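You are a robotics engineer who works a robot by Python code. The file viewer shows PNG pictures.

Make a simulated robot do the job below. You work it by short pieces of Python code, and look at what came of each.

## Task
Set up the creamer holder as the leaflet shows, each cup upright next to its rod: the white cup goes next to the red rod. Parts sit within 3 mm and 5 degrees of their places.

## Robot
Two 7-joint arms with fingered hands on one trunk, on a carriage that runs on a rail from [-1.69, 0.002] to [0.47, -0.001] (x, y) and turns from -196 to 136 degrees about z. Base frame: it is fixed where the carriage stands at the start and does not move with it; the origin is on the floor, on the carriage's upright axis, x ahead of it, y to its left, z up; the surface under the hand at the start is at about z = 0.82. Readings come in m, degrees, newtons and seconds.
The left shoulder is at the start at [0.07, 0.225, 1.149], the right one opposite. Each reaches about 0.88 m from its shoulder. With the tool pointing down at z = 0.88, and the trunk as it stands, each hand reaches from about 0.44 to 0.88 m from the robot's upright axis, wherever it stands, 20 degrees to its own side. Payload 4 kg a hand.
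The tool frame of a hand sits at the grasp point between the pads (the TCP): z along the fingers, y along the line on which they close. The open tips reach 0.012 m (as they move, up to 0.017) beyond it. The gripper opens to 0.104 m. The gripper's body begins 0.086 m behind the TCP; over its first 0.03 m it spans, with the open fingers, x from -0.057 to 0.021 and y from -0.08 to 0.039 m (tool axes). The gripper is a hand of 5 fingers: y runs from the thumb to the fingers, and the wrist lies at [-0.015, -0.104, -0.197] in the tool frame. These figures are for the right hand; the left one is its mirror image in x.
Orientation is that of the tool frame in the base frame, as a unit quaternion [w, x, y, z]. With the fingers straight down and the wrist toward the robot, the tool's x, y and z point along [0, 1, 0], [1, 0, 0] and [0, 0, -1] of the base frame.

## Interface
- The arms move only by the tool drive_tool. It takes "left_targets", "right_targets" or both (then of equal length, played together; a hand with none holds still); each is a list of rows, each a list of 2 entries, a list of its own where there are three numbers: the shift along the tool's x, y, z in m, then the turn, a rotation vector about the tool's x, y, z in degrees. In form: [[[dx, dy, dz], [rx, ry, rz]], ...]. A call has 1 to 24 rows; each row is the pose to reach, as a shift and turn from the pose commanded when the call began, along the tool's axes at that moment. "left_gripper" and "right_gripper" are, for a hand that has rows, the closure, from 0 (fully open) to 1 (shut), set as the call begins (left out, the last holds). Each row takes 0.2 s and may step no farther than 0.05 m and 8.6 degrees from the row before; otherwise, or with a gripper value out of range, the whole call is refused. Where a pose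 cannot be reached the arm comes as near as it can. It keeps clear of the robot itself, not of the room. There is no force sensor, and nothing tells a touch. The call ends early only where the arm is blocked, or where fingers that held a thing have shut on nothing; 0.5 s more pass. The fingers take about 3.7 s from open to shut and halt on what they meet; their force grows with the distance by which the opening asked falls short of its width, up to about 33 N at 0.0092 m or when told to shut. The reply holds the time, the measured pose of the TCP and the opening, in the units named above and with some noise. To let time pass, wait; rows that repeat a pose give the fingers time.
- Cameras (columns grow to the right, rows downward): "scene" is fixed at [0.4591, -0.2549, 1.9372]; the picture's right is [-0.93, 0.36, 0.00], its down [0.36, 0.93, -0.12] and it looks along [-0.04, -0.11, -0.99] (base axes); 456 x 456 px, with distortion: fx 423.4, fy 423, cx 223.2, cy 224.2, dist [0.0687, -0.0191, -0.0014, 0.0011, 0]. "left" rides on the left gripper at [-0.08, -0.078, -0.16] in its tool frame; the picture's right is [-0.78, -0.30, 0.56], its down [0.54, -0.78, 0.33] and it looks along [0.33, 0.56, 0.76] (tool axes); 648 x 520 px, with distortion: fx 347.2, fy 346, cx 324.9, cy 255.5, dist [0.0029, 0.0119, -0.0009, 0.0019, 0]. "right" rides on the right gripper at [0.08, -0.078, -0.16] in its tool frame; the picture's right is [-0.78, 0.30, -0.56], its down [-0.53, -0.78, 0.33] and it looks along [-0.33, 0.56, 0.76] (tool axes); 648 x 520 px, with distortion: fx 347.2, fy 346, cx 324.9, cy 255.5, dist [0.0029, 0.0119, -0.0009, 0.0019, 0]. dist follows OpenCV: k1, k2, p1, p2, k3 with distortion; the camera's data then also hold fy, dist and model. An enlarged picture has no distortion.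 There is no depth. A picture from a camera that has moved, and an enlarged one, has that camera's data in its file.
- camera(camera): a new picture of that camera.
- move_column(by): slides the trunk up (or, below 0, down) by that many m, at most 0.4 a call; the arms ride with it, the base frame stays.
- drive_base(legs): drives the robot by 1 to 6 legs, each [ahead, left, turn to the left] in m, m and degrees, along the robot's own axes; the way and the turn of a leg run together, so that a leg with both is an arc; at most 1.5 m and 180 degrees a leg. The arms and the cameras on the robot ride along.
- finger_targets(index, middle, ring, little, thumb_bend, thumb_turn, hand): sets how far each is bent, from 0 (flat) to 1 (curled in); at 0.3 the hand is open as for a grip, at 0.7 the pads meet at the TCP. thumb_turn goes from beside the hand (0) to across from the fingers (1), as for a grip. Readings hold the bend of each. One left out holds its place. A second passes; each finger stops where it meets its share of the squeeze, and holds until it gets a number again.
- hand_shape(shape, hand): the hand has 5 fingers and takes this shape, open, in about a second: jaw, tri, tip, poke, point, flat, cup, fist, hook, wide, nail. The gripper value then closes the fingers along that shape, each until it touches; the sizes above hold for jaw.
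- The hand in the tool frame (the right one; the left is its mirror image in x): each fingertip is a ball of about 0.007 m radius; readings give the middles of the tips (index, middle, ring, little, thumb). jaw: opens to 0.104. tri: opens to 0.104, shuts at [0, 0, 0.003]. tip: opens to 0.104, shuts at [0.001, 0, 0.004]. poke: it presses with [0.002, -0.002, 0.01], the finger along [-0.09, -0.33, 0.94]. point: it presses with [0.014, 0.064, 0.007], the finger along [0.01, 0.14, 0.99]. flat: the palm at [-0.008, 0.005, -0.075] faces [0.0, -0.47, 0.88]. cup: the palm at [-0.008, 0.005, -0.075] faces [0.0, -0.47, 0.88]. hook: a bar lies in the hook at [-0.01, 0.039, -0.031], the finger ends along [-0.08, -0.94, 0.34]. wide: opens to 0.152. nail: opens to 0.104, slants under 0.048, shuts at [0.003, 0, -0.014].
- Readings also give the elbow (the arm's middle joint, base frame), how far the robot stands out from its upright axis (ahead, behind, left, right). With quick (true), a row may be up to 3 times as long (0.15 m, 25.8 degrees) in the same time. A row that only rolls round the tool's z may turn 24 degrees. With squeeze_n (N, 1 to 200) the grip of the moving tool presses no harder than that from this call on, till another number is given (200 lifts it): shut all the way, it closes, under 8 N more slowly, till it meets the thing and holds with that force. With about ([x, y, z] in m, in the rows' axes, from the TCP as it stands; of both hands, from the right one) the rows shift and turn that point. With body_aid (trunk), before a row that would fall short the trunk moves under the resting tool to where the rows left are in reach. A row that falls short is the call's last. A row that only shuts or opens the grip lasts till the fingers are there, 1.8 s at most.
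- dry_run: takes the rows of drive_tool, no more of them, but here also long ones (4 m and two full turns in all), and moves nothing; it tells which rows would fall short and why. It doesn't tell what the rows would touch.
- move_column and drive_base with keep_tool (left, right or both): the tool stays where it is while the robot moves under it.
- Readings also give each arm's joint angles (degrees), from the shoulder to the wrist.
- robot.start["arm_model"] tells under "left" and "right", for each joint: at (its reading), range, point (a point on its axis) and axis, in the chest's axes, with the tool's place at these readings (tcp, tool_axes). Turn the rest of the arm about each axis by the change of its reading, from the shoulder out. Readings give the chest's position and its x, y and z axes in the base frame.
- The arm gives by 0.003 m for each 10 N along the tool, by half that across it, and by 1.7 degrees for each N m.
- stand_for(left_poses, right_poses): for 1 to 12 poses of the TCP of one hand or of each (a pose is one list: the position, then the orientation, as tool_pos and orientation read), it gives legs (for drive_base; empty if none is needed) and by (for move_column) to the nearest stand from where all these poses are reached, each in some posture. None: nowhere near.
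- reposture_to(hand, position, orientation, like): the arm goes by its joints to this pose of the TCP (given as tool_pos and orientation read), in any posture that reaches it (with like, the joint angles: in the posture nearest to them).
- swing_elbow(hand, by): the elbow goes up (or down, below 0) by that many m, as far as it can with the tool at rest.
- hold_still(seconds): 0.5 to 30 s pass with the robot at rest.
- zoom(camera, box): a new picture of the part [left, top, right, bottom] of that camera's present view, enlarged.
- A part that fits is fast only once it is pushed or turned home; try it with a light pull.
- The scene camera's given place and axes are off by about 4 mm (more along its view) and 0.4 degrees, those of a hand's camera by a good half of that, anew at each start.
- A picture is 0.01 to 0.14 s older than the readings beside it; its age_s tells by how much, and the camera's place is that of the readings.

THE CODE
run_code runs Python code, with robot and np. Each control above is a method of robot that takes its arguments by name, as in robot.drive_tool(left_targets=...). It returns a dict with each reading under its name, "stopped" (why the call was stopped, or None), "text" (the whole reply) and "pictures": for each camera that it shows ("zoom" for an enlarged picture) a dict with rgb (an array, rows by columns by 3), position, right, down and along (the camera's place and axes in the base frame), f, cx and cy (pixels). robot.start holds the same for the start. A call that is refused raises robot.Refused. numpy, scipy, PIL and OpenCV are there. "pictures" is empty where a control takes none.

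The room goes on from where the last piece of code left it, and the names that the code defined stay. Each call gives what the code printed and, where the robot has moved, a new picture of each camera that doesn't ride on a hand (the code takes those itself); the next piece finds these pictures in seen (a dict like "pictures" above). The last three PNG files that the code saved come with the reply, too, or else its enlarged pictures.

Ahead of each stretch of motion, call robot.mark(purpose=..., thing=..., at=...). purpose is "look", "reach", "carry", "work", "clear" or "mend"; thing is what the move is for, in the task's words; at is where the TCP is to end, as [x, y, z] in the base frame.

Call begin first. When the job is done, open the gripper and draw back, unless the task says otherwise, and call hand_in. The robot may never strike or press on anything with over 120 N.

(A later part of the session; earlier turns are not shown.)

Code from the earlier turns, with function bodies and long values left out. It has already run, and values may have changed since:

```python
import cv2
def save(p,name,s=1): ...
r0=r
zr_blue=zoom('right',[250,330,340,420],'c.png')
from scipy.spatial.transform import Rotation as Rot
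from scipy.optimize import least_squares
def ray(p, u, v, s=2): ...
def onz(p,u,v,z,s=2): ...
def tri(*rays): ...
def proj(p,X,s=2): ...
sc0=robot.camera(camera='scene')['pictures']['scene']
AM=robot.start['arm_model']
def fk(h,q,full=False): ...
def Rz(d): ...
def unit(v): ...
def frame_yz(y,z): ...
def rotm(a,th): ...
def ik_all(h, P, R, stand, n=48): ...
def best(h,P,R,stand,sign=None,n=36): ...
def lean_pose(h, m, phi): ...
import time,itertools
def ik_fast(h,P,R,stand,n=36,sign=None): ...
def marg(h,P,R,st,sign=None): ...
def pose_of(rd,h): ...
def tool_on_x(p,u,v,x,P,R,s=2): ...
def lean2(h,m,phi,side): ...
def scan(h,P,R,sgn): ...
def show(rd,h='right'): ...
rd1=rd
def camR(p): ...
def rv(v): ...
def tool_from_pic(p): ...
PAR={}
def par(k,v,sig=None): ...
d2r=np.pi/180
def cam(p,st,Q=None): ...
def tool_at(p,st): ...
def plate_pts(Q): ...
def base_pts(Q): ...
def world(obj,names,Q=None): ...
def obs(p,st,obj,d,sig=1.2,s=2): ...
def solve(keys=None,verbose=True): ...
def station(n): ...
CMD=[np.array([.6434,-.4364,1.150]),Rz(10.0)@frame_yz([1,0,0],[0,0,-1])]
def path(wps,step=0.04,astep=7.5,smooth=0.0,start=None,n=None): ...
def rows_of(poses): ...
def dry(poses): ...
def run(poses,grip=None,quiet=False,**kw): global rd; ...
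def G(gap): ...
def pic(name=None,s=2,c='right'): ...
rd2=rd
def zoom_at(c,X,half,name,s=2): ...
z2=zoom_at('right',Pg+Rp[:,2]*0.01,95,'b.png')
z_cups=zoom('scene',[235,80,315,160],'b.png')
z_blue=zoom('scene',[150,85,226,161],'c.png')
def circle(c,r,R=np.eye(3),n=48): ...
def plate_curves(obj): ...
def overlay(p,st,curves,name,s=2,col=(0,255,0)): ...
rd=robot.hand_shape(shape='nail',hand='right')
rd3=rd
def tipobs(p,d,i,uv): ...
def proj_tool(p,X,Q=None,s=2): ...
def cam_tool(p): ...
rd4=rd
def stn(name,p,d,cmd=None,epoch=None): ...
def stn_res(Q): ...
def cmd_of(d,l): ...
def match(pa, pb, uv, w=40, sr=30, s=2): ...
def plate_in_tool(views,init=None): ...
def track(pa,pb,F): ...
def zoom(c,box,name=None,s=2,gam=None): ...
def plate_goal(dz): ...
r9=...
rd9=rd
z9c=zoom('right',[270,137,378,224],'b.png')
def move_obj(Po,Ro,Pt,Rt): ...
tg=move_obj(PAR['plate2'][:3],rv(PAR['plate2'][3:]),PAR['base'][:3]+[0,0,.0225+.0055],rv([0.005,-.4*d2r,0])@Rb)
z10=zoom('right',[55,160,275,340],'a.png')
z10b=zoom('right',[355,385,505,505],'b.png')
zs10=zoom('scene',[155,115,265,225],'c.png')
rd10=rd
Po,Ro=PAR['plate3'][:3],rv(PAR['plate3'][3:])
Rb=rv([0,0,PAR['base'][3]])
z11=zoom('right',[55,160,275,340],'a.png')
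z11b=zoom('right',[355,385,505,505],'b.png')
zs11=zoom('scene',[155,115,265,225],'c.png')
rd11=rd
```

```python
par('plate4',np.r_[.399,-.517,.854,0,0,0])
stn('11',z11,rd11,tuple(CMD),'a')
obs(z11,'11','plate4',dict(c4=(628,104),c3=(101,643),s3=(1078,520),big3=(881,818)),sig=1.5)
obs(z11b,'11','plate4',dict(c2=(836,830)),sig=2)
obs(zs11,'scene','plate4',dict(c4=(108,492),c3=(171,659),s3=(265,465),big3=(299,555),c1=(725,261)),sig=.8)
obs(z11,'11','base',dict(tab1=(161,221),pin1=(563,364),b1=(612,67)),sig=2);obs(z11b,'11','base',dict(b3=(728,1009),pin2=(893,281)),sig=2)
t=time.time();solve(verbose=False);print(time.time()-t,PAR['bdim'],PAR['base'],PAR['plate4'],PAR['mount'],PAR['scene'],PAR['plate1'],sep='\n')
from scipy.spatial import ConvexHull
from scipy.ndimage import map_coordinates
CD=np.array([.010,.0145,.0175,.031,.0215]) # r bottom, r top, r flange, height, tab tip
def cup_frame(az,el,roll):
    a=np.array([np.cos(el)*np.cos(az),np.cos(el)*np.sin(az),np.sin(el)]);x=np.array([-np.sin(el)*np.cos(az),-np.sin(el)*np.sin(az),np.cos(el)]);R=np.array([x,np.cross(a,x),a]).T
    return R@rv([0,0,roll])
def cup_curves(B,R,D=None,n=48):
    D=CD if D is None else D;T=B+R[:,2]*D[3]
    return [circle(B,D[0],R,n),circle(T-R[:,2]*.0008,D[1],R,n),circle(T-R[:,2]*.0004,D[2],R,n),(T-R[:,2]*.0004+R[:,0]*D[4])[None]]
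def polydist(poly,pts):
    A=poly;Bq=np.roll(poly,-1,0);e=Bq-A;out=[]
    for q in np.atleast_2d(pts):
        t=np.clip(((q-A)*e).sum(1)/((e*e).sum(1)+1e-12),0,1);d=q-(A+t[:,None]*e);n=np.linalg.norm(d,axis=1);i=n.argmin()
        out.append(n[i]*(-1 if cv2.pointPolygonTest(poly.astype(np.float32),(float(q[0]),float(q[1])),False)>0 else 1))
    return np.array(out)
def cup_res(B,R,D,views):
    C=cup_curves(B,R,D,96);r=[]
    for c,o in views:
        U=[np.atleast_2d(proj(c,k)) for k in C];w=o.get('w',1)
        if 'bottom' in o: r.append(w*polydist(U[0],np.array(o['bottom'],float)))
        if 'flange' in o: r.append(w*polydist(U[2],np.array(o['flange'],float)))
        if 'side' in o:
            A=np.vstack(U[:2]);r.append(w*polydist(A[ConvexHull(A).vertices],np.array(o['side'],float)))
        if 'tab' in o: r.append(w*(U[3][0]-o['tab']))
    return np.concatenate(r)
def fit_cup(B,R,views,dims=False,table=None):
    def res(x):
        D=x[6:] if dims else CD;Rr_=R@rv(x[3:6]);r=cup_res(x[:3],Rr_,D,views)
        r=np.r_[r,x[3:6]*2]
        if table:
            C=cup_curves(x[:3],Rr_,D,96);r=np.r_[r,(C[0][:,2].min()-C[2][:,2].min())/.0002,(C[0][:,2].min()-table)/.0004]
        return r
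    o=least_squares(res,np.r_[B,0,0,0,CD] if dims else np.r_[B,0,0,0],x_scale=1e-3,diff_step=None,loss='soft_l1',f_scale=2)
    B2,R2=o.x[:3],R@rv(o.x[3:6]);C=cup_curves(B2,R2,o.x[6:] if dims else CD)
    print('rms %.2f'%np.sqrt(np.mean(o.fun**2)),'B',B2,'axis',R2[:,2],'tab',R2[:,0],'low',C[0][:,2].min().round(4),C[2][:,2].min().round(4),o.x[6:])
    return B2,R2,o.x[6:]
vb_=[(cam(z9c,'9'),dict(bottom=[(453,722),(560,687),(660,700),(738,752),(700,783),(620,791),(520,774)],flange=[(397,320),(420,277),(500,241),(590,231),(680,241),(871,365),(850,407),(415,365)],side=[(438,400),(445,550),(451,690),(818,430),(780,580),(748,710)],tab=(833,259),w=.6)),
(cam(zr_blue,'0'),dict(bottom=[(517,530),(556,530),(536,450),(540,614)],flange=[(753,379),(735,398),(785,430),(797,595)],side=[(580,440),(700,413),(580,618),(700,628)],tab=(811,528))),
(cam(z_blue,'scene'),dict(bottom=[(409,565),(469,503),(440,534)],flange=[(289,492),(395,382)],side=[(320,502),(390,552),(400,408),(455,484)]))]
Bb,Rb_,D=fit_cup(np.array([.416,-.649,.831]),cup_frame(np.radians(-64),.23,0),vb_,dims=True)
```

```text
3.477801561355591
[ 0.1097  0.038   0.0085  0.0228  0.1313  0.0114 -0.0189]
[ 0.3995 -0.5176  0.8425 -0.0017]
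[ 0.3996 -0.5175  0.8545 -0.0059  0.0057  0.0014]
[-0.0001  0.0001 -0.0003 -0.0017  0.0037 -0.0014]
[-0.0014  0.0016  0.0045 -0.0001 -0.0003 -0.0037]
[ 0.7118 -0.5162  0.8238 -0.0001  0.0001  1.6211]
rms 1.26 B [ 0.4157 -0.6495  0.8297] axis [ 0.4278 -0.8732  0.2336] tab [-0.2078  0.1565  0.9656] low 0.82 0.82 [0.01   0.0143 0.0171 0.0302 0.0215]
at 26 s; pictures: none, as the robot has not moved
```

```python
CD=D.copy();TZ=0.8206
cs=cam(z_cups,'scene')
vw=[(cs,dict(bottom=[(190,283),(216,273),(245,280),(268,303)],flange=[(129,389),(140,370),(140,419),(180,443),(220,450),(255,441),(272,414),(262,388)],side=[(160,347),(178,307),(265,370),(267,325)],tab=(201,351)))]
Bw,Rw_,_=fit_cup(np.array([.22,-.645,.83]),cup_frame(np.radians(57),.23,0),vw,table=TZ)
vn=[(cs,dict(bottom=[(591,413),(634,485),(612,449)],flange=[(690,316),(760,443)],side=[(610,397),(680,339),(655,476),(740,438)],tab=(729,366)))]
Bn,Rn_,_=fit_cup(np.array([.145,-.585,.83]),cup_frame(np.radians(190),.23,0),vn,table=TZ)
overlay(z_cups,'scene',cup_curves(Bw,Rw_)+cup_curves(Bn,Rn_),'a.png',s=3)
overlay(z9c,'9',cup_curves(Bb,Rb_),'b.png')
# hand outline in tool frame, as seen in the tip shape
for n,uv,x in [('midDIP',(1047,353),0.0),('midPIP',(1110,122),0.0),('idxDIP',(915,100),.009),('thIP',(720,752),.010)]:
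    o,d=ray(cam_tool(z2),*uv);print(n,o+d*(x-o[0])/d[0])
```

```text
rms 0.81 B [ 0.2216 -0.644   0.8304] axis [0.5511 0.8019 0.2308] tab [-0.0351 -0.2541  0.9665] low 0.8206 0.8206 []
rms 0.69 B [ 0.1493 -0.5779  0.8303] axis [-0.9619 -0.1454  0.2314] tab [0.2062 0.1692 0.9638] low 0.8206 0.8206 []
midDIP [ 0.      0.0018 -0.0351]
midPIP [ 0.      0.0279 -0.0347]
idxDIP [ 0.009   0.0345 -0.0112]
thIP [ 0.01   -0.0378 -0.0204]
at 26 s; pictures: a.png, b.png
```

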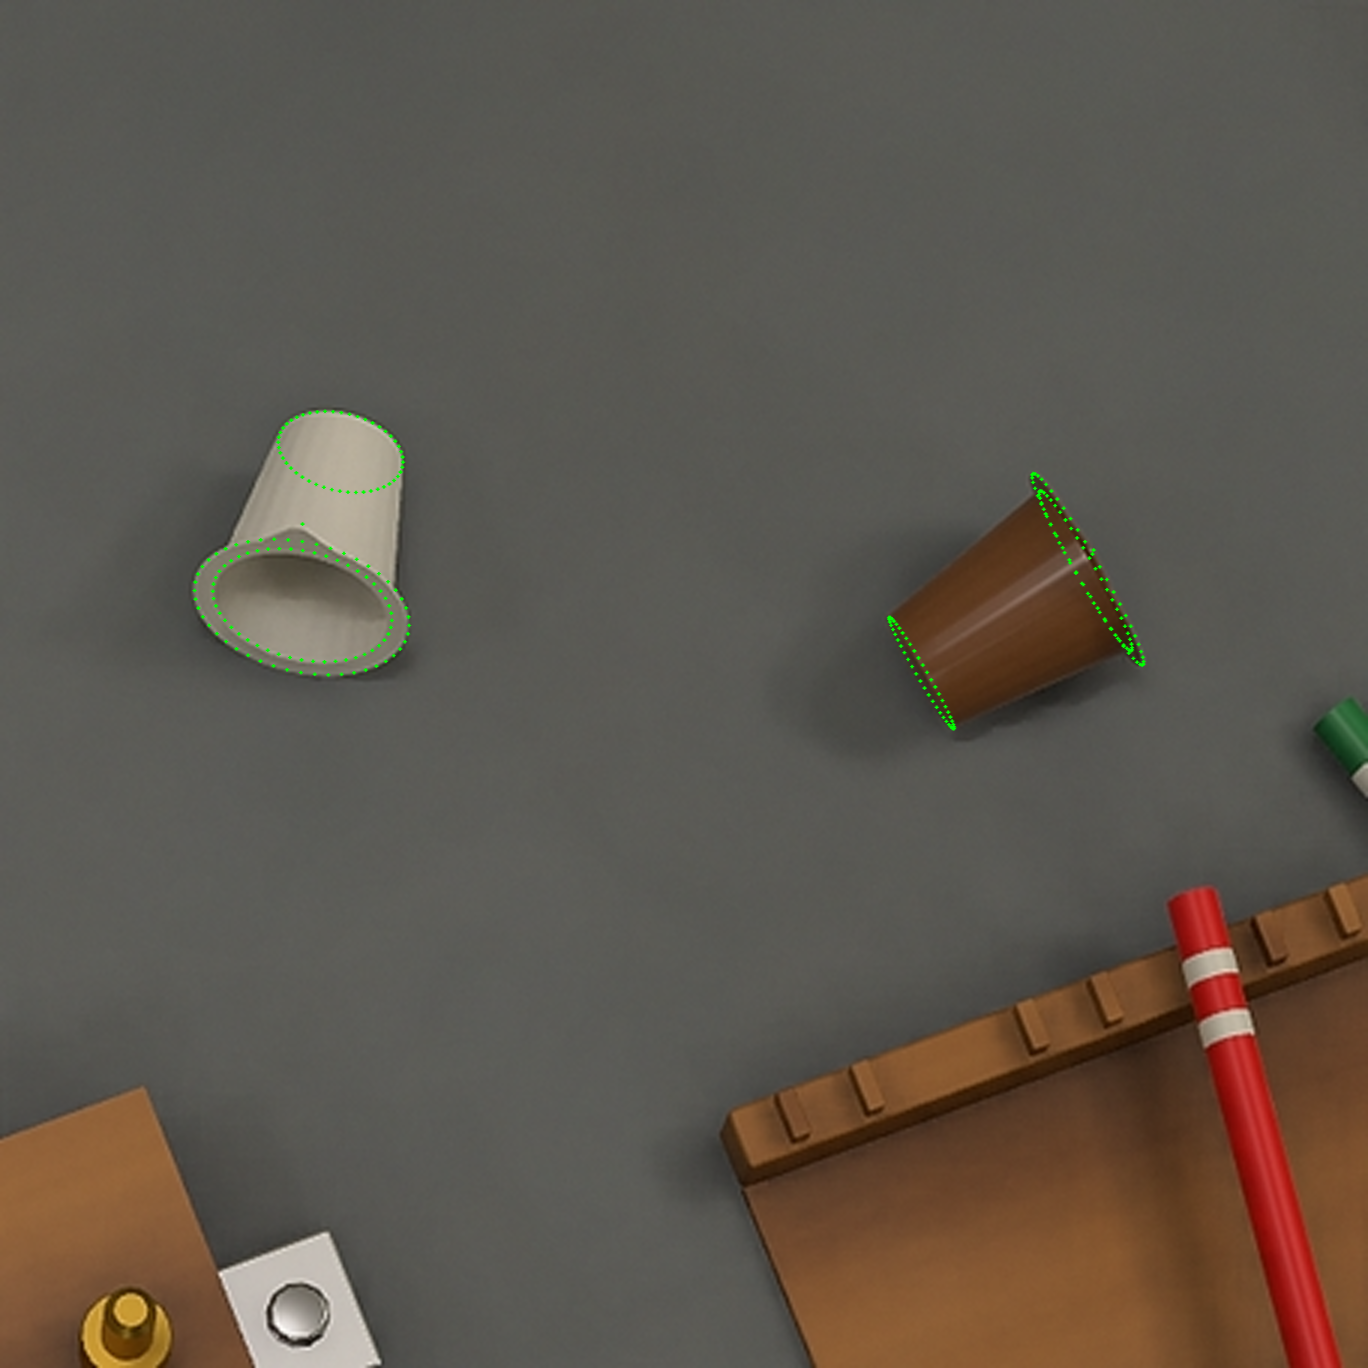

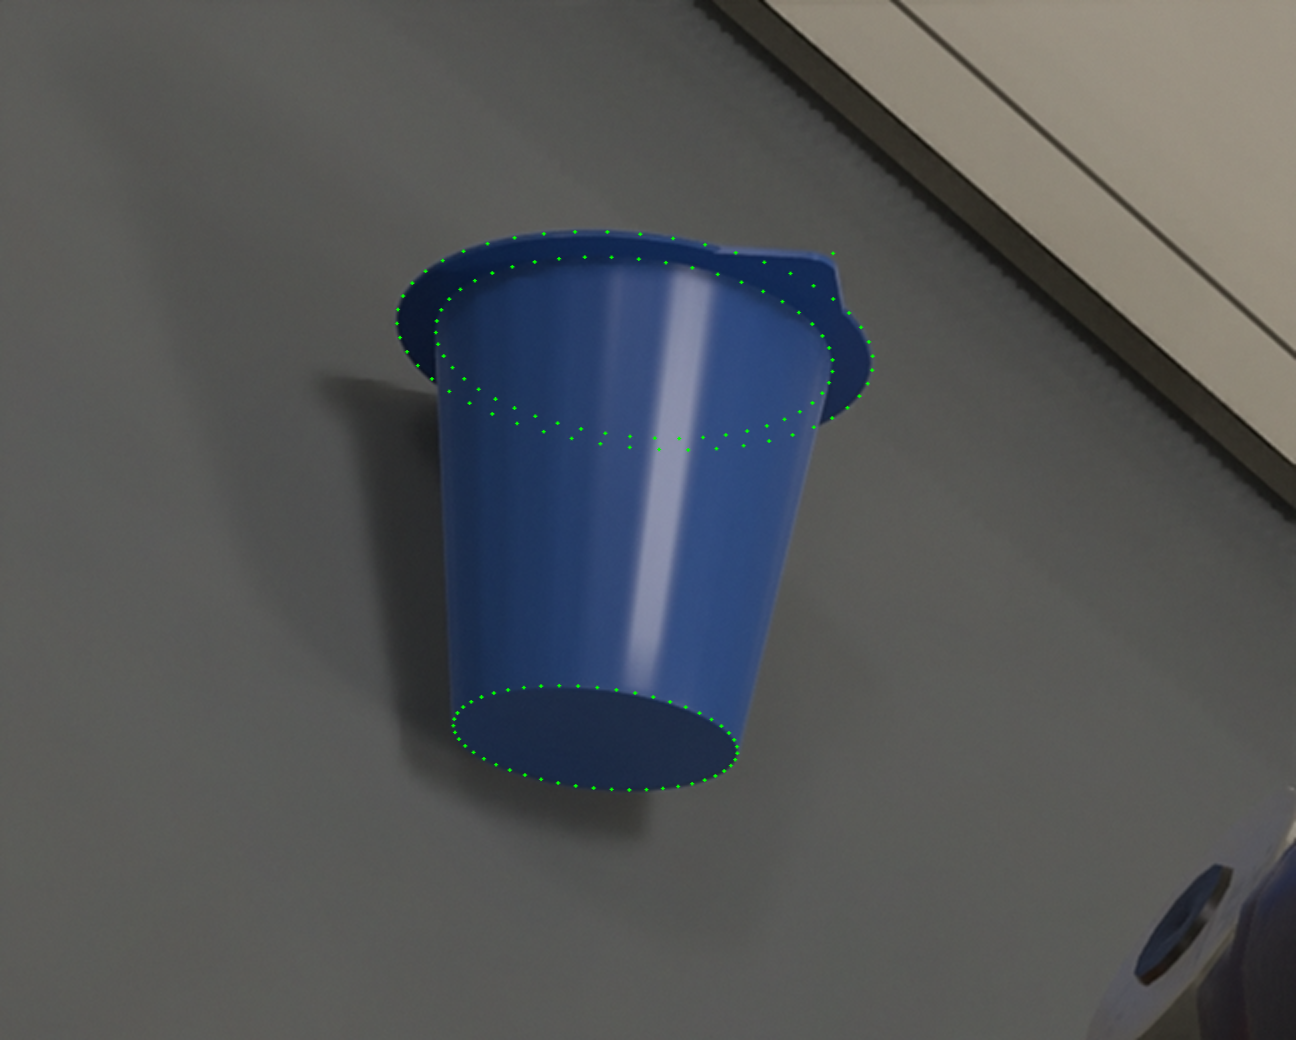

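```python
csn=cam(sc0,'scene')
LA=tri(ray(cam(z_blue,'scene'),706,78),ray(cam(r0,'0'),613,929));print(LA)
print(tri(ray(cam(z_blue,'scene'),107,270),ray(cam(r9,'9'),624,213)), tri(ray(cam(z_blue,'scene'),123,103),ray(cam(r9,'9'),706,165)))
zl=zoom('scene',[135,5,215,85],'a.png')
HS=np.array([[.001,.027,.004,.007],[.002,.034,-.011,.008],[.006,.042,-.037,.009],[.012,.02,-.08,.012],[0,-.028,.003,.008],[0,-.038,-.02,.011],[.003,-.042,-.05,.014],[.005,-.048,-.09,.02],
[-.008,.002,-.035,.008],[-.008,.028,-.035,.009],[-.027,.025,-.04,.009],[-.026,0,-.04,.008],[-.045,.015,-.055,.009],[-.046,.005,-.09,.013],[-.02,.025,-.085,.013],[-.04,-.04,-.12,.02],[0,-.045,-.125,.025],
[.086,-.088,-.173,.026],[-.015,-.072,-.154,.04],[-.015,-.104,-.197,.055]])
def hand_pts(P,R): return P+HS[:,:3]@R.T
def grasp_cup(B,Rc,phi,side='B',d=0.0205):
    R=lean2('right',Rc[:2,2],phi,side);return B+Rc[:,2]*d-R@[.0005,0,.0035],R
def hole(n): return world('plate4',[{'white':'big1','blue':'big2','brown':'big3'}[n]])[0]
def put_cup(n,B,Rc,g,dz=0,tabaz=90):
    Rt=Rz(tabaz);Bt=hole(n).copy();Bt[2]=PAR['base'][2]+dz;D=Rt@Rc.T;return Bt+D@(g[0]-B),D@g[1]
CUP={'white':(Bw,Rw_),'blue':(Bb+[0,0,.0005],Rb_),'brown':(Bn,Rn_)}
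nl=np.array([0,np.sin(np.radians(60)),np.cos(np.radians(60))]);pl=np.array([0,-.731,.824])
def leaf_clear(P,R):
    X=hand_pts(P,R);d=(X-pl)@nl;dx=np.maximum(0.32-X[:,0],0);return np.where(dx>0,np.hypot(np.maximum(d,0),dx),d)-HS[:,3]
for phi in (10,20,25,30,35,40,45):
    print(phi,[ (n,leaf_clear(*grasp_cup(*CUP[n],phi)).min().round(3),(hand_pts(*grasp_cup(*CUP[n],phi))[:,2]-HS[:,3]-TZ)[[1,2,5,6,8,9,10,11,12,13,15]].min().round(3)) for n in CUP])
```

```text
(array([ 0.3221, -0.7296,  0.8259]), [0.0002, 0.0002])
(array([ 0.4643, -0.7324,  0.8328]), [0.0, 0.0]) (array([ 0.4482, -0.7525,  0.8661]), [0.0001, 0.0001])
10 [('white', np.float64(0.091), np.float64(0.021)), ('blue', np.float64(0.024), np.float64(0.021)), ('brown', np.float64(0.21), np.float64(0.021))]
20 [('white', np.float64(0.096), np.float64(0.021)), ('blue', np.float64(-0.007), np.float64(0.021)), ('brown', np.float64(0.21), np.float64(0.021))]
25 [('white', np.float64(0.096), np.float64(0.02)), ('blue', np.float64(-0.023), np.float64(0.02)), ('brown', np.float64(0.21), np.float64(0.02))]
30 [('white', np.float64(0.096), np.float64(0.02)), ('blue', np.float64(-0.039), np.float64(0.02)), ('brown', np.float64(0.21), np.float64(0.02))]
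35 [('white', np.float64(0.096), np.float64(0.019)), ('blue', np.float64(-0.056), np.float64(0.019)), ('brown', np.float64(0.21), np.float64(0.019))]
40 [('white', np.float64(0.096), np.float64(0.019)), ('blue', np.float64(-0.072), np.float64(0.018)), ('brown', np.float64(0.21), np.float64(0.019))]
45 [('white', np.float64(0.096), np.float64(0.015)), ('blue', np.float64(-0.087), np.float64(0.015)), ('brown', np.float64(0.21), np.float64(0.015))]
at 26 s; pictures: a.png
```

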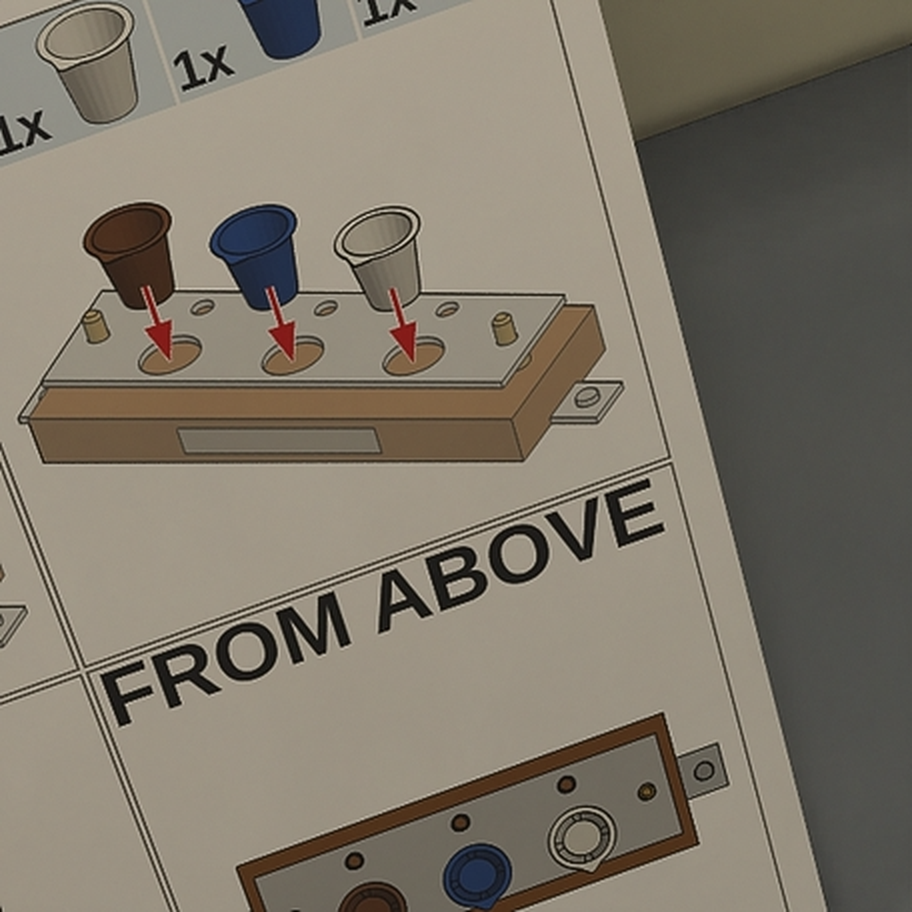

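```python
def grasp_cup(B,Rc,phi,side='B',d=0.0205,roll=0):
    R=rv(Rc[:,2]*np.radians(roll))@lean2('right',Rc[:2,2],phi,side);return B+Rc[:,2]*d-R@[.0005,0,.0035],R
stands=[(x,hd,z) for x in np.arange(-0.305,0.48,0.05).round(3) for hd in range(-100,51,10) for z in (1.15,1.225,1.3,1.37,1.43)]
SA=np.array(stands);RES={}
opts=[('brown','B',45,0),('brown','B',30,0),('brown','A',45,0),('brown','A',25,0),('blue','B',10,0),('blue','B',15,10),('blue','B',15,-10),('white','B',45,0),('white','B',25,0),('white','A',45,0),('white','A',30,0)]
for o in opts:
    n,side,phi,roll=o;g=grasp_cup(*CUP[n],phi,side,roll=roll);pt=put_cup(n,*CUP[n],g)
    a,qa=scan('right',*g,-1);b,qb=scan('right',*pt,-1);RES[o]=(a,qa,b,qb)
    mm=np.minimum(a,b);i=mm.argmax();cur=[j for j,s in enumerate(stands) if abs(s[0]-.195)<.01 and s[1]==10]
    print(o,'leaf %.3f'%leaf_clear(*g).min(),'both %.0f'%mm[i],SA[i],qa[i].round(),qb[i].round(),'\n     here pick',a[cur].round(),'put',b[cur].round())
```

```text
('brown', 'B', 45, 0) leaf 0.210 both 55 [  0.245 -50.      1.43 ] [  10.   65.  -81.   66. -109.  -37. -117.] [ 39.  36. -90.  88. -11. -48.  46.] 
     here pick [10. 18. 21. 23. 29.] put [-3.  5. 16. 22. 40.]
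('brown', 'B', 30, 0) leaf 0.210 both 54 [  0.395 -70.      1.43 ] [ -3.  42.  -9.  60. 105. -32. -35.] [ 32.  34. -91.  90. -34. -45.  39.] 
     here pick [13. 19. 27. 26. 32.] put [-6.  5. 16. 30. 37.]
('brown', 'A', 45, 0) leaf 0.209 both 26 [0.045 0.    1.37 ] [   1.   72. -116.   47. -132.  -88.  121.] [  68.   42. -121.   56.   93.  -89. -143.] 
     here pick [  6.   9.  10. -99. -99.] put [22. 29. 21. 34. 40.]
('brown', 'A', 25, 0) leaf 0.209 both 28 [ 0.095 10.     1.43 ] [ -21.   60. -107.   32. -128.  -84.  134.] [  50.   43. -119.   53.   86.  -87. -123.] 
     here pick [  5.  21.  29.  27. -99.] put [21. 10. 16. 22. 27.]
('blue', 'B', 10, 0) leaf 0.024 both 37 [  0.245 -20.      1.37 ] [ 17.  58. -30.  39. 118. -69. -95.] [-22.  46. -40. 106. -58. -76.  43.] 
     here pick [ 33.  31.  28.  28. -99.] put [-4.  4. 10. 19. 26.]
('blue', 'B', 15, 10) leaf -0.016 both 23 [  0.445 -30.      1.3  ] [  12.   68.  -37.   39.  136.  -87. -111.] [  19.   81. -118.  121.  -66.  -90.   75.] 
     here pick [ 26.  20.  24. -99. -99.] put [-4.  5. 12. 23. 28.]
('blue', 'B', 15, -10) leaf 0.031 both 36 [  0.245 -20.      1.37 ] [ 31.  61. -60.  39. 126. -64. -85.] [-24.  40. -31. 108. -52. -77.  38.] 
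     here pick [ 34.  28.  28.  31. -99.] put [-6.  6. 13. 21. 26.]
('white', 'B', 45, 0) leaf 0.096 both 42 [  0.445 -20.      1.43 ] [  15.   67.  -96.   69.   65.  -64. -124.] [-10.  76. -97.  99. -62. -73. 119.] 
     here pick [34. 42. 32. 48. 43.] put [-3.  5. 16. 28. 39.]
('white', 'B', 25, 0) leaf 0.096 both 32 [0.195 0.    1.43 ] [ 29.  12. 110.  66. -79. -72. 139.] [-28.  61. -54. 102. -42. -83.  84.] 
     here pick [37. 33. 32. 32. 33.] put [-6.  5. 14. 20. 27.]
('white', 'A', 45, 0) leaf 0.097 both 43 [ 0.145 10.     1.43 ] [-17.  70. -80.  86. -10. -72. 127.] [  33.   70. -103.   91.   73.  -72. -121.] 
     here pick [13. 22. 14. 34. 39.] put [ 7. 14. 25. 37. 46.]
('white', 'A', 30, 0) leaf 0.097 both 35 [-0.155 50.     1.15 ] [  91.   75.  112.  102.  -34.  -53. -131.] [  53.   34.  107.   85. -114.  -74.  136.] 
     here pick [16. 14. 20. 21. 23.] put [ 6. 16. 24. 30. 35.]
at 26 s; pictures: none, as the robot has not moved
```

```python
RG=np.array(AM['right']['range'])
def sim(q,poses,stand,sub=2,zfun=None):
    q=np.array(q,float);Rc=Rz(stand[1]);worst=99;Qs=[]
    for i,(P,R) in enumerate(poses):
        C=np.array([stand[0],0,stand[2] if zfun is None else zfun(i/(len(poses)-1+1e-9))]);Pl=Rc.T@(P-C);Rl=Rc.T@R
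        for it in range(14):
            p,r,pts,axs=fk('right',q,True);e=np.r_[Pl-p,Rot.from_matrix(Rl@r.T).as_rotvec()*.3]
            J=np.vstack([np.cross(axs,p-pts).T,axs.T*.3]);Ji=J.T@np.linalg.inv(J@J.T+1e-5*np.eye(6))
            g=np.radians(np.maximum(0,12-(q-RG[:,0]))-np.maximum(0,12-(RG[:,1]-q)))
            dq=Ji@e+(np.eye(7)-Ji@J)@g*(1.0 if it<8 else 0);dq*=min(1,.15/(np.abs(dq).max()+1e-9))
            q=np.clip(q+np.degrees(dq),RG[:,0],RG[:,1])
            if np.abs(dq).max()<1e-3: break
        p,r=fk('right',q)
        if np.linalg.norm(Pl-p)>.003 or Rot.from_matrix(Rl@r.T).magnitude()>.02: return -1,q,np.array(Qs)
        worst=min(worst,np.minimum(q-RG[:,0],RG[:,1]-q).min());Qs.append(q)
    return worst,q,np.array(Qs)
st=(0.1955,10,1.2995)
for a,b in ((rd1,rd2),(rd2,rd3),(rd4,rd9)):
    w,q,_=sim(a['right_joint angles'],path([pose_of(b,'right')],start=pose_of(a,'right')),st);print(w,q.round(),b['right_joint angles'])
def up(p,h): return p[0]+[0,0,h],p[1]
def yaw_of(R):
    # heading of tool y after undoing the tilt
    z=R[:,2];ax=np.cross(z,[0,0,-1.]);s=np.linalg.norm(ax);T=rv(ax/(s+1e-12)*np.arctan2(s,-z[2]));y=T@R[:,1];return np.degrees(np.arctan2(y[1],y[0])),Rot.from_matrix(T.T).as_rotvec()
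def blend(Ra,Rb,t,turn=0):
    ya,ta=yaw_of(Ra);yb,tb=yaw_of(Rb);dy=(yb-ya+180)%360-180+360*turn
    return rv(ta*(1-t)+tb*t)@Rz(ya+dy*t)@frame_yz([1,0,0],[0,0,-1])
def transit(a,b,h=0.92,turn=0):
    W=[]
    for t in np.linspace(0,1,7):
        P=a[0]*(1-t)+b[0]*t;P[2]=h;W.append((P,blend(a[1],b[1],t,turn)))
    return W+[b]
for o in opts:
    n,side,phi,roll=o;g=grasp_cup(*CUP[n],phi,side,roll=roll);pt=put_cup(n,*CUP[n],g);print(o,round(yaw_of(g[1])[0]),round(yaw_of(pt[1])[0]))
```

```text
10.448130302542808 [  27.   53.  -18.   52.   89. -105.  -98.] [25.8, 51.0, -12.1, 52.5, 83.9, -107.0, -98.1]
11.18715341325128 [-17.  53.  16.  82.  63. -46. -13.] [-13.7, 47.0, 21.5, 82.2, 58.8, -51.3, -16.9]
15.281350746597923 [-36.  -2.  56. 129.   1. -80.  53.] [-43.3, 3.0, 51.6, 129.0, 2.9, -79.5, 62.3]
('brown', 'B', 45, 0) -81 -8
('brown', 'B', 30, 0) -81 -8
('brown', 'A', 45, 0) 99 172
('brown', 'A', 25, 0) 99 172
('blue', 'B', 10, 0) 26 -7
('blue', 'B', 15, 10) 30 3
('blue', 'B', 15, -10) 22 -17
('white', 'B', 45, 0) 145 -7
('white', 'B', 25, 0) 145 -7
('white', 'A', 45, 0) -35 173
('white', 'A', 30, 0) -35 173
at 26 s; pictures: none, as the robot has not moved
```

```python
def seq_eval(q,start,stand,items,verbose=False):
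    worst=99;cur=start
    for (n,side,phi,roll,t1,t2) in items:
        g=grasp_cup(*CUP[n],phi,side,roll=roll);pt=put_cup(n,*CUP[n],g)
        for tgt,tn in ((g,t1),(pt,t2)):
            w,q,Qs=sim(q,path(transit(cur,tgt,.9,tn),start=cur,step=.08,astep=15),stand);cur=tgt;worst=min(worst,w)
            if verbose: print('  ',n,round(w),q.round())
            if w<0: return -1,q,cur
    return worst,q,cur
def restand(q,pose,s0,s1):
    w=99
    for t in np.linspace(0,1,7)[1:]:
        w1,q,_=sim(q,[pose],np.array(s0)*(1-t)+np.array(s1)*t);w=min(w,w1)
    return w,q
q0=np.array(rd['right_joint angles']);cur0=up(tuple(CMD),.05);w,q0,_=sim(q0,[cur0],st)
t=time.time()
IT={'brown45':('brown','B',45,0,0,0),'brown30':('brown','B',30,0,0,0),'blue':('blue','B',13,-7,0,0),'whiteB45':('white','B',45,0,0,0),'whiteB30':('white','B',30,0,0,0),'whiteA45':('white','A',45,0,0,0),'whiteA30':('white','A',30,0,0,0)}
for s1 in [(0.1955,10,1.31),(0.1955,0,1.34),(0.1955,-20,1.36),(0.1955,-40,1.36),(0.1955,-60,1.3),(0.3,-20,1.38),(0.3,-40,1.36),(0.4,-20,1.36),(0.4,-40,1.36)]:
    w,q,=restand(q0,cur0,st,s1);out=[round(w)]
    for k in ('brown45','brown30'):
        w,q1,c1=seq_eval(q,cur0,s1,[IT[k]]);out.append((k,round(w)))
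        if w>0:
            w,q2,c2=seq_eval(q1,c1,s1,[IT['blue']]);out.append(('blue',round(w)))
            if w>0: out.append([(k3,round(seq_eval(q2,c2,s1,[IT[k3]])[0])) for k3 in IT if k3[:5]=='white'])
    print(s1,out)
print(time.time()-t)
```

```text
(0.1955, 10, 1.31) [13, ('brown45', 1), ('blue', 0), ('brown30', 0)]
(0.1955, 0, 1.34) [14, ('brown45', 3), ('blue', 0), [('whiteB45', 8), ('whiteB30', 3), ('whiteA45', 7), ('whiteA30', -1)], ('brown30', 7), ('blue', 7), [('whiteB45', 8), ('whiteB30', 3), ('whiteA45', 7), ('whiteA30', -1)]]
(0.1955, -20, 1.36) [14, ('brown45', -1), ('brown30', 0), ('blue', 9), [('whiteB45', 6), ('whiteB30', 9), ('whiteA45', 7), ('whiteA30', 7)]]
(0.1955, -40, 1.36) [14, ('brown45', 8), ('blue', -1), ('brown30', 19), ('blue', -1)]
(0.1955, -60, 1.3) [13, ('brown45', 26), ('blue', -1), ('brown30', 26), ('blue', -1)]
(0.3, -20, 1.38) [14, ('brown45', -1), ('brown30', -1)]
(0.3, -40, 1.36) [13, ('brown45', 9), ('blue', 14), [('whiteB45', 5), ('whiteB30', 7), ('whiteA45', 6), ('whiteA30', 4)], ('brown30', 9), ('blue', 10), [('whiteB45', 5), ('whiteB30', 7), ('whiteA45', 4), ('whiteA30', 2)]]
(0.4, -20, 1.36) [12, ('brown45', 4), ('blue', 2), [('whiteB45', 1), ('whiteB30', 2), ('whiteA45', -1), ('whiteA30', -1)], ('brown30', 6), ('blue', 2), [('whiteB45', 2), ('whiteB30', 2), ('whiteA45', -1), ('whiteA30', -1)]]
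(0.4, -40, 1.36) [12, ('brown45', 6), ('blue', 12), [('whiteB45', 7), ('whiteB30', 11), ('whiteA45', -1), ('whiteA30', -1)], ('brown30', 8), ('blue', 11), [('whiteB45', 6), ('whiteB30', 10), ('whiteA45', -1), ('whiteA30', -1)]]
1.9372386932373047
at 26 s; pictures: none, as the robot has not moved
```

```python
IT['brown38']=('brown','B',38,0,0,0);IT['whiteB38']=('white','B',38,0,0,0);IT['whiteB20']=('white','B',20,0,0,0)
R_=[];t=time.time()
for x in (.25,.3,.35,.4,.45):
  for hd in (-55,-45,-35,-25):
    for z in (1.33,1.37,1.40):
        s1=(x,hd,z);w0,q=restand(q0,cur0,st,s1)
        for k in ('brown45','brown30'):
            w1,q1,c1=seq_eval(q,cur0,s1,[IT[k]])
            if w1<6: continue
            w2,q2,c2=seq_eval(q1,c1,s1,[IT['blue']])
            if w2<6: continue
            for k3 in ('whiteB38','whiteB30','whiteA45','whiteA30'):
                w3=seq_eval(q2,c2,s1,[IT[k3]])[0];R_.append((round(min(w1,w2,w3),1),round(w1),round(w2),round(w3),s1,k,k3))
R_.sort(reverse=True);print(time.time()-t)
for r_ in R_[:20]: print(r_)
```

```text
8.251157522201538
(np.float64(10.4), 15, 23, 10, (0.3, -45, 1.33), 'brown45', 'whiteA30')
(np.float64(10.3), 12, 22, 10, (0.3, -45, 1.33), 'brown30', 'whiteA30')
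(np.float64(10.1), 10, 15, 11, (0.45, -45, 1.33), 'brown45', 'whiteB30')
(np.float64(9.6), 11, 13, 10, (0.45, -45, 1.33), 'brown30', 'whiteB30')
(np.float64(9.5), 9, 14, 9, (0.4, -45, 1.37), 'brown45', 'whiteB30')
(np.float64(9.3), 9, 11, 11, (0.45, -35, 1.33), 'brown30', 'whiteB38')
(np.float64(9.3), 9, 11, 11, (0.45, -35, 1.33), 'brown30', 'whiteB30')
(np.float64(8.9), 9, 17, 10, (0.45, -45, 1.37), 'brown30', 'whiteB30')
(np.float64(8.9), 9, 17, 9, (0.45, -45, 1.37), 'brown30', 'whiteB38')
(np.float64(8.8), 9, 12, 12, (0.45, -35, 1.33), 'brown45', 'whiteB38')
(np.float64(8.8), 9, 12, 11, (0.45, -35, 1.33), 'brown45', 'whiteB30')
(np.float64(8.4), 10, 15, 8, (0.45, -45, 1.33), 'brown45', 'whiteB38')
(np.float64(8.3), 9, 8, 9, (0.35, -35, 1.33), 'brown45', 'whiteB30')
(np.float64(8.2), 15, 23, 8, (0.3, -45, 1.33), 'brown45', 'whiteA45')
(np.float64(8.2), 12, 22, 8, (0.3, -45, 1.33), 'brown30', 'whiteA45')
(np.float64(8.2), 10, 20, 8, (0.25, -35, 1.33), 'brown30', 'whiteA30')
(np.float64(8.1), 19, 8, 9, (0.25, -45, 1.33), 'brown30', 'whiteA30')
(np.float64(8.1), 18, 8, 9, (0.25, -45, 1.33), 'brown45', 'whiteA30')
(np.float64(7.9), 14, 12, 8, (0.35, -45, 1.37), 'brown45', 'whiteB30')
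(np.float64(7.8), 9, 14, 8, (0.4, -45, 1.37), 'brown45', 'whiteB38')
at 26 s; pictures: none, as the robot has not moved
```

```python
for s1 in [(0.3,-45,1.3),(0.3,-50,1.3),(0.28,-48,1.3),(0.33,-50,1.3)]:
    w0,q=restand(q0,cur0,st,s1);print(s1);seq_eval(q,cur0,s1,[IT['brown38'],IT['blue'],IT['whiteA30']],True)
robot.mark(purpose='clear',thing='plate',at=(CMD[0]+[0,0,.06]).round(4).tolist())
run([tuple(CMD)],grip=G(0.036),quiet=True)
print(rd['right_fingertips'])
if rd['right_finger_gap']>0.032: run(path([up(CMD,.06)],step=.02))
z12=zoom('right',[55,200,455,520],'a.png');rd12=rd;c12=tuple(CMD)
```

```text
(0.3, -45, 1.3)
   brown 16 [-43.  27.  41.  95.  92. -41. -10.]
   brown 16 [-14.  15. -11. 120.  -6. -55. -30.]
   blue 18 [ 42.  29. -10.  40.  60. -92. -81.]
   blue 18 [-25.  12. -14. 117. -54. -41.  -8.]
   white 17 [-28.  35.  13. 112.  12. -47.  -8.]
   white 11 [  -6.  -11.   -5.  103.  -69. -103.  150.]
(0.3, -50, 1.3)
   brown 18 [-37.  30.  36.  95.  86. -43.  -7.]
   brown 18 [ -8.  16. -17. 117.  -7. -56. -29.]
   blue 20 [ 50.  23. -16.  30.  58. -90. -85.]
   blue 20 [-20.  16. -22. 115. -52. -44.  -7.]
   white 19 [-20.  38.   5. 110.  11. -48.  -7.]
   white 10 [  -4.  -11.  -10.   99.  -69. -103.  150.]
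(0.28, -48, 1.3)
   brown 18 [-39.  29.  36.  97.  85. -40.  -4.]
   brown 18 [ -7.  16. -19. 116.  -9. -57. -25.]
   blue 21 [ 50.  23. -16.  29.  59. -89. -84.]
   blue 21 [-17.  17. -25. 114. -53. -49.  -4.]
   white 19 [-20.  38.   4. 110.   9. -50.  -4.]
   white 9 [  -2.  -12.   -9.   98.  -70. -104.  151.]
(0.33, -50, 1.3)
   brown 17 [-37.  29.  40.  92.  91. -46. -12.]
   brown 17 [-14.  15. -12. 120.  -3. -54. -34.]
   blue 18 [ 46.  26. -13.  36.  59. -93. -84.]
   blue 17 [-27.  10. -13. 117. -50. -35. -14.]
   white 17 [-25.  37.  11. 110.  16. -46. -13.]
   white 10 [  -7.  -11.   -7.  104.  -69. -100.  148.]
t 26.9 rows 1 stopped None pos [ 0.3976 -0.5322  0.8446] err mm [-0.5  0.9  0.1] deg [ 0.03 -0.08  0.1 ] gap 0.037
[[0.0019, 0.0261, -0.0139], [-0.0086, -0.0039, -0.0482], [-0.0249, -0.0072, -0.0554], [-0.0355, -0.0081, -0.0625], [0.0018, -0.0259, -0.0151]]
t 28.3 rows 5 stopped None pos [ 0.3989 -0.5328  0.906 ] err mm [0.8 0.3 1.5] deg [ 0.03 -0.08  0.1 ] gap 0.037
  q [-44.5, 3.1, 54.2, 132.8, 5.4, -81.1, 62.3] elbow [0.082, -0.2841, 1.0466] chest [0.1956, -0.0004, 1.2993] 
  tips [[0.0019, 0.0261, -0.0139], [-0.0077, -0.0039, -0.0469], [-0.0244, -0.0082, -0.0554], [-0.0359, -0.0083, -0.0617], [0.0018, -0.0259, -0.0151]]
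at 28 s; pictures: scene, a.png
```

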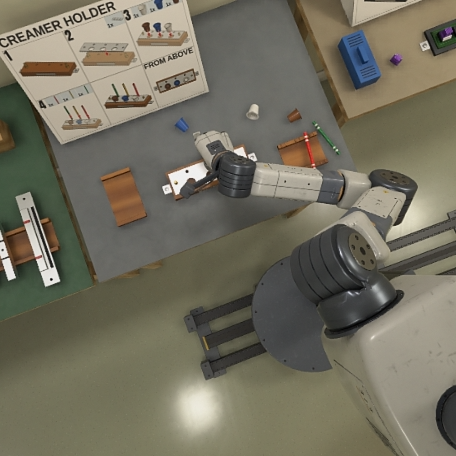

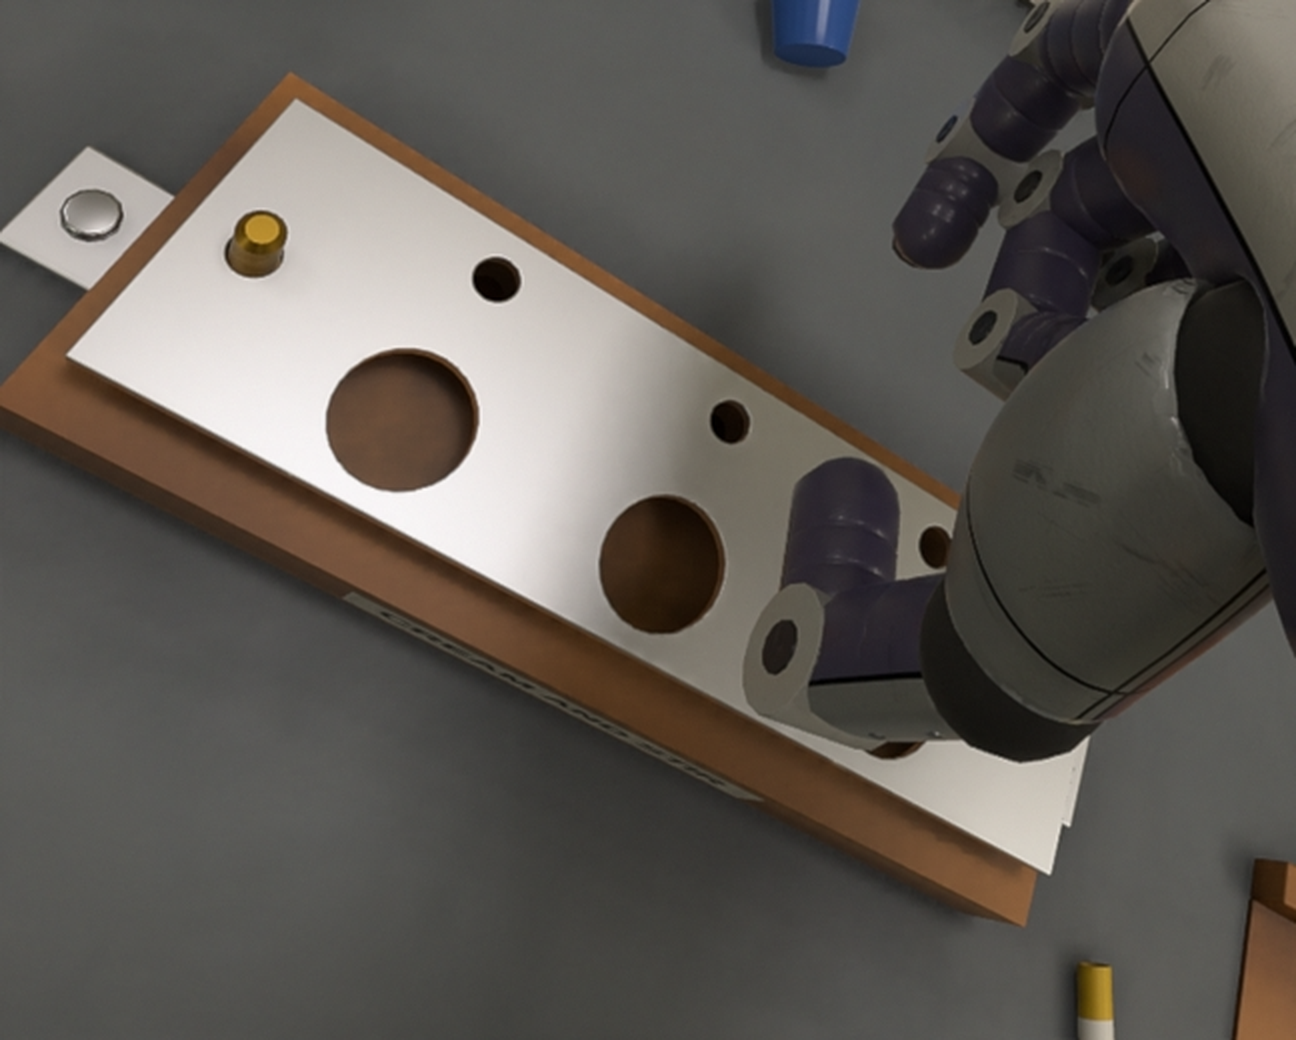

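```python
par('plate5',PAR['plate4']);stn('12',z12,rd12,c12,'a')
obs(z12,'12','plate5',dict(c4=(296,98),c3=(66,355),c2=(1051,874),s3=(497,279),s2=(730,421),big3=(403,420),big2=(662,563)))
obs(z12,'12','base',dict(b1=(290,71),b3=(1025,927),tab1=(89,146),pin1=(262,228)))
solve(verbose=False);print(PAR['plate5'],PAR['base'])
def leg_to(x,hd):
    x0,_,h0=rd['robot x, y, heading'];x0=rd['chest position'][0];th=np.radians(hd-h0);d=Rz(-h0)[:2,:2]@[x-x0,0]
    V=np.array([[np.sin(th),np.cos(th)-1],[1-np.cos(th),np.sin(th)]])/th if abs(th)>1e-3 else np.eye(2)
    a,l=np.linalg.solve(V,d);return [float(a),float(l),float(hd-h0)]
gn=grasp_cup(*CUP['brown'],36)
robot.mark(purpose='reach',thing='brown cup',at=gn[0].round(4).tolist())
lg=leg_to(0.3,-46);print(lg)
rd=robot.drive_base(legs=[lg],keep_tool='right');show(rd);print(rd['text'][-300:])
P,R=pose_of(rd,'right');print(P-CMD[0],np.degrees(Rot.from_matrix(R@CMD[1].T).as_rotvec()))
```

```text
[ 0.3994 -0.5174  0.8546 -0.0109  0.0064  0.    ] [ 0.3995 -0.5177  0.8427 -0.0013]
[0.10339956044703681, 0.033496822719415974, -56.1]
t 36.7 stopped None
  tool_pos [0.403, -0.5324, 0.9039]
  orientation [0.007, 0.999, 0.028, 0.027]
  finger_gap 0.037
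  bend [0.67, 0.93, 0.95, 0.96, 0.47, 1.0]
  fingertips [[0.0019, 0.0261, -0.0139], [-0.0077, -0.0039, -0.0469], [-0.0244, -0.0082, -0.0554], [-0.0359, -0.0083, -0.0617], [0.0018, -0.0259, -0.0151]]
  joint angles [-3.8, 15.3, -5.1, 123.5, -11.7, -91.0, 48.9]
  elbow [0.1243, -0.2691, 0.9698]
  base [0.3007, -0.0018, -45.8] chest [0.3022, -0.0011, 1.2994]
t_elbow: [0.1243, -0.2691, 0.9698]
trunk travel left (down, up): [-0.794, 0.146]
robot x, y, heading: [0.3007, -0.0018, -45.8]
stands out: [0.692, 1.633, 0.366, 1.672]
chest position: [0.3022, -0.0011, 1.2994]
chest axes: [[0.6967, -0.7173, -0.0002], [0.7173, 0.6967, -0.0003], [0.0004, 0.0001, 1.0]]
[ 0.0049  0.0007 -0.0006] [-0.2122  0.139   0.2024]
at 37 s; pictures: scene
```

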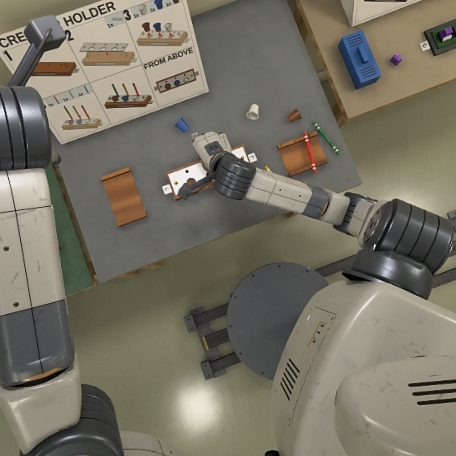

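```python
def resync():
    P,R=pose_of(rd,'right');P2,R2=tool_from_pic(pic())
    CMD[:]=[(P+P2)/2,Rot.from_matrix([R,R2]).mean().as_matrix()];print('sync',P,P2)
rd=robot.hand_shape(shape='tip',hand='right');resync()
pre=(gn[0]+[0,0,.035],gn[1])
mid=(CMD[0]*.25+pre[0]*.75+[0,0,.022],blend(CMD[1],pre[1],.8))
ps=path([mid,pre],step=.035,smooth=1);d=dry(ps+[gn])
if 'every row is in reach' in d['text']:
    run(ps,grip=G(.047))
    z13=zoom_at('right',gn[0]+[0,0,.012],85,'a.png');r13=pic('b.png');zs13=zoom_at('scene',gn[0],40,'c.png');rd13=rd
```

```text
sync [ 0.4025 -0.5325  0.9038] [ 0.4021 -0.5329  0.9038]
every row is in reach
right fingertips at the last pose, as now bent (base frame): [[0.138, -0.635, 0.836], [0.093, -0.582, 0.872], [0.075, -0.582, 0.868], [0.062, -0.583, 0.868], [0.121, -0.523, 0.838]]
t 40.2 rows 10 stopped None pos [ 0.1278 -0.5809  0.8733] err mm [0.6 0.3 0.7] deg [-0.13  0.14 -0.07] gap 0.0473
  q [-45.0, 28.4, 44.3, 101.8, 84.6, -43.5, -0.9] elbow [-0.0719, -0.1869, 1.0816] chest [0.3019, -0.0011, 1.2994] 
  tips [[0.0003, 0.0307, 0.0039], [-0.0086, -0.0038, -0.0468], [-0.0244, -0.0082, -0.0554], [-0.037, -0.0086, -0.0612], [-0.0001, -0.0316, 0.0029]]
at 40 s; pictures: scene, a.png, b.png, c.png
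```

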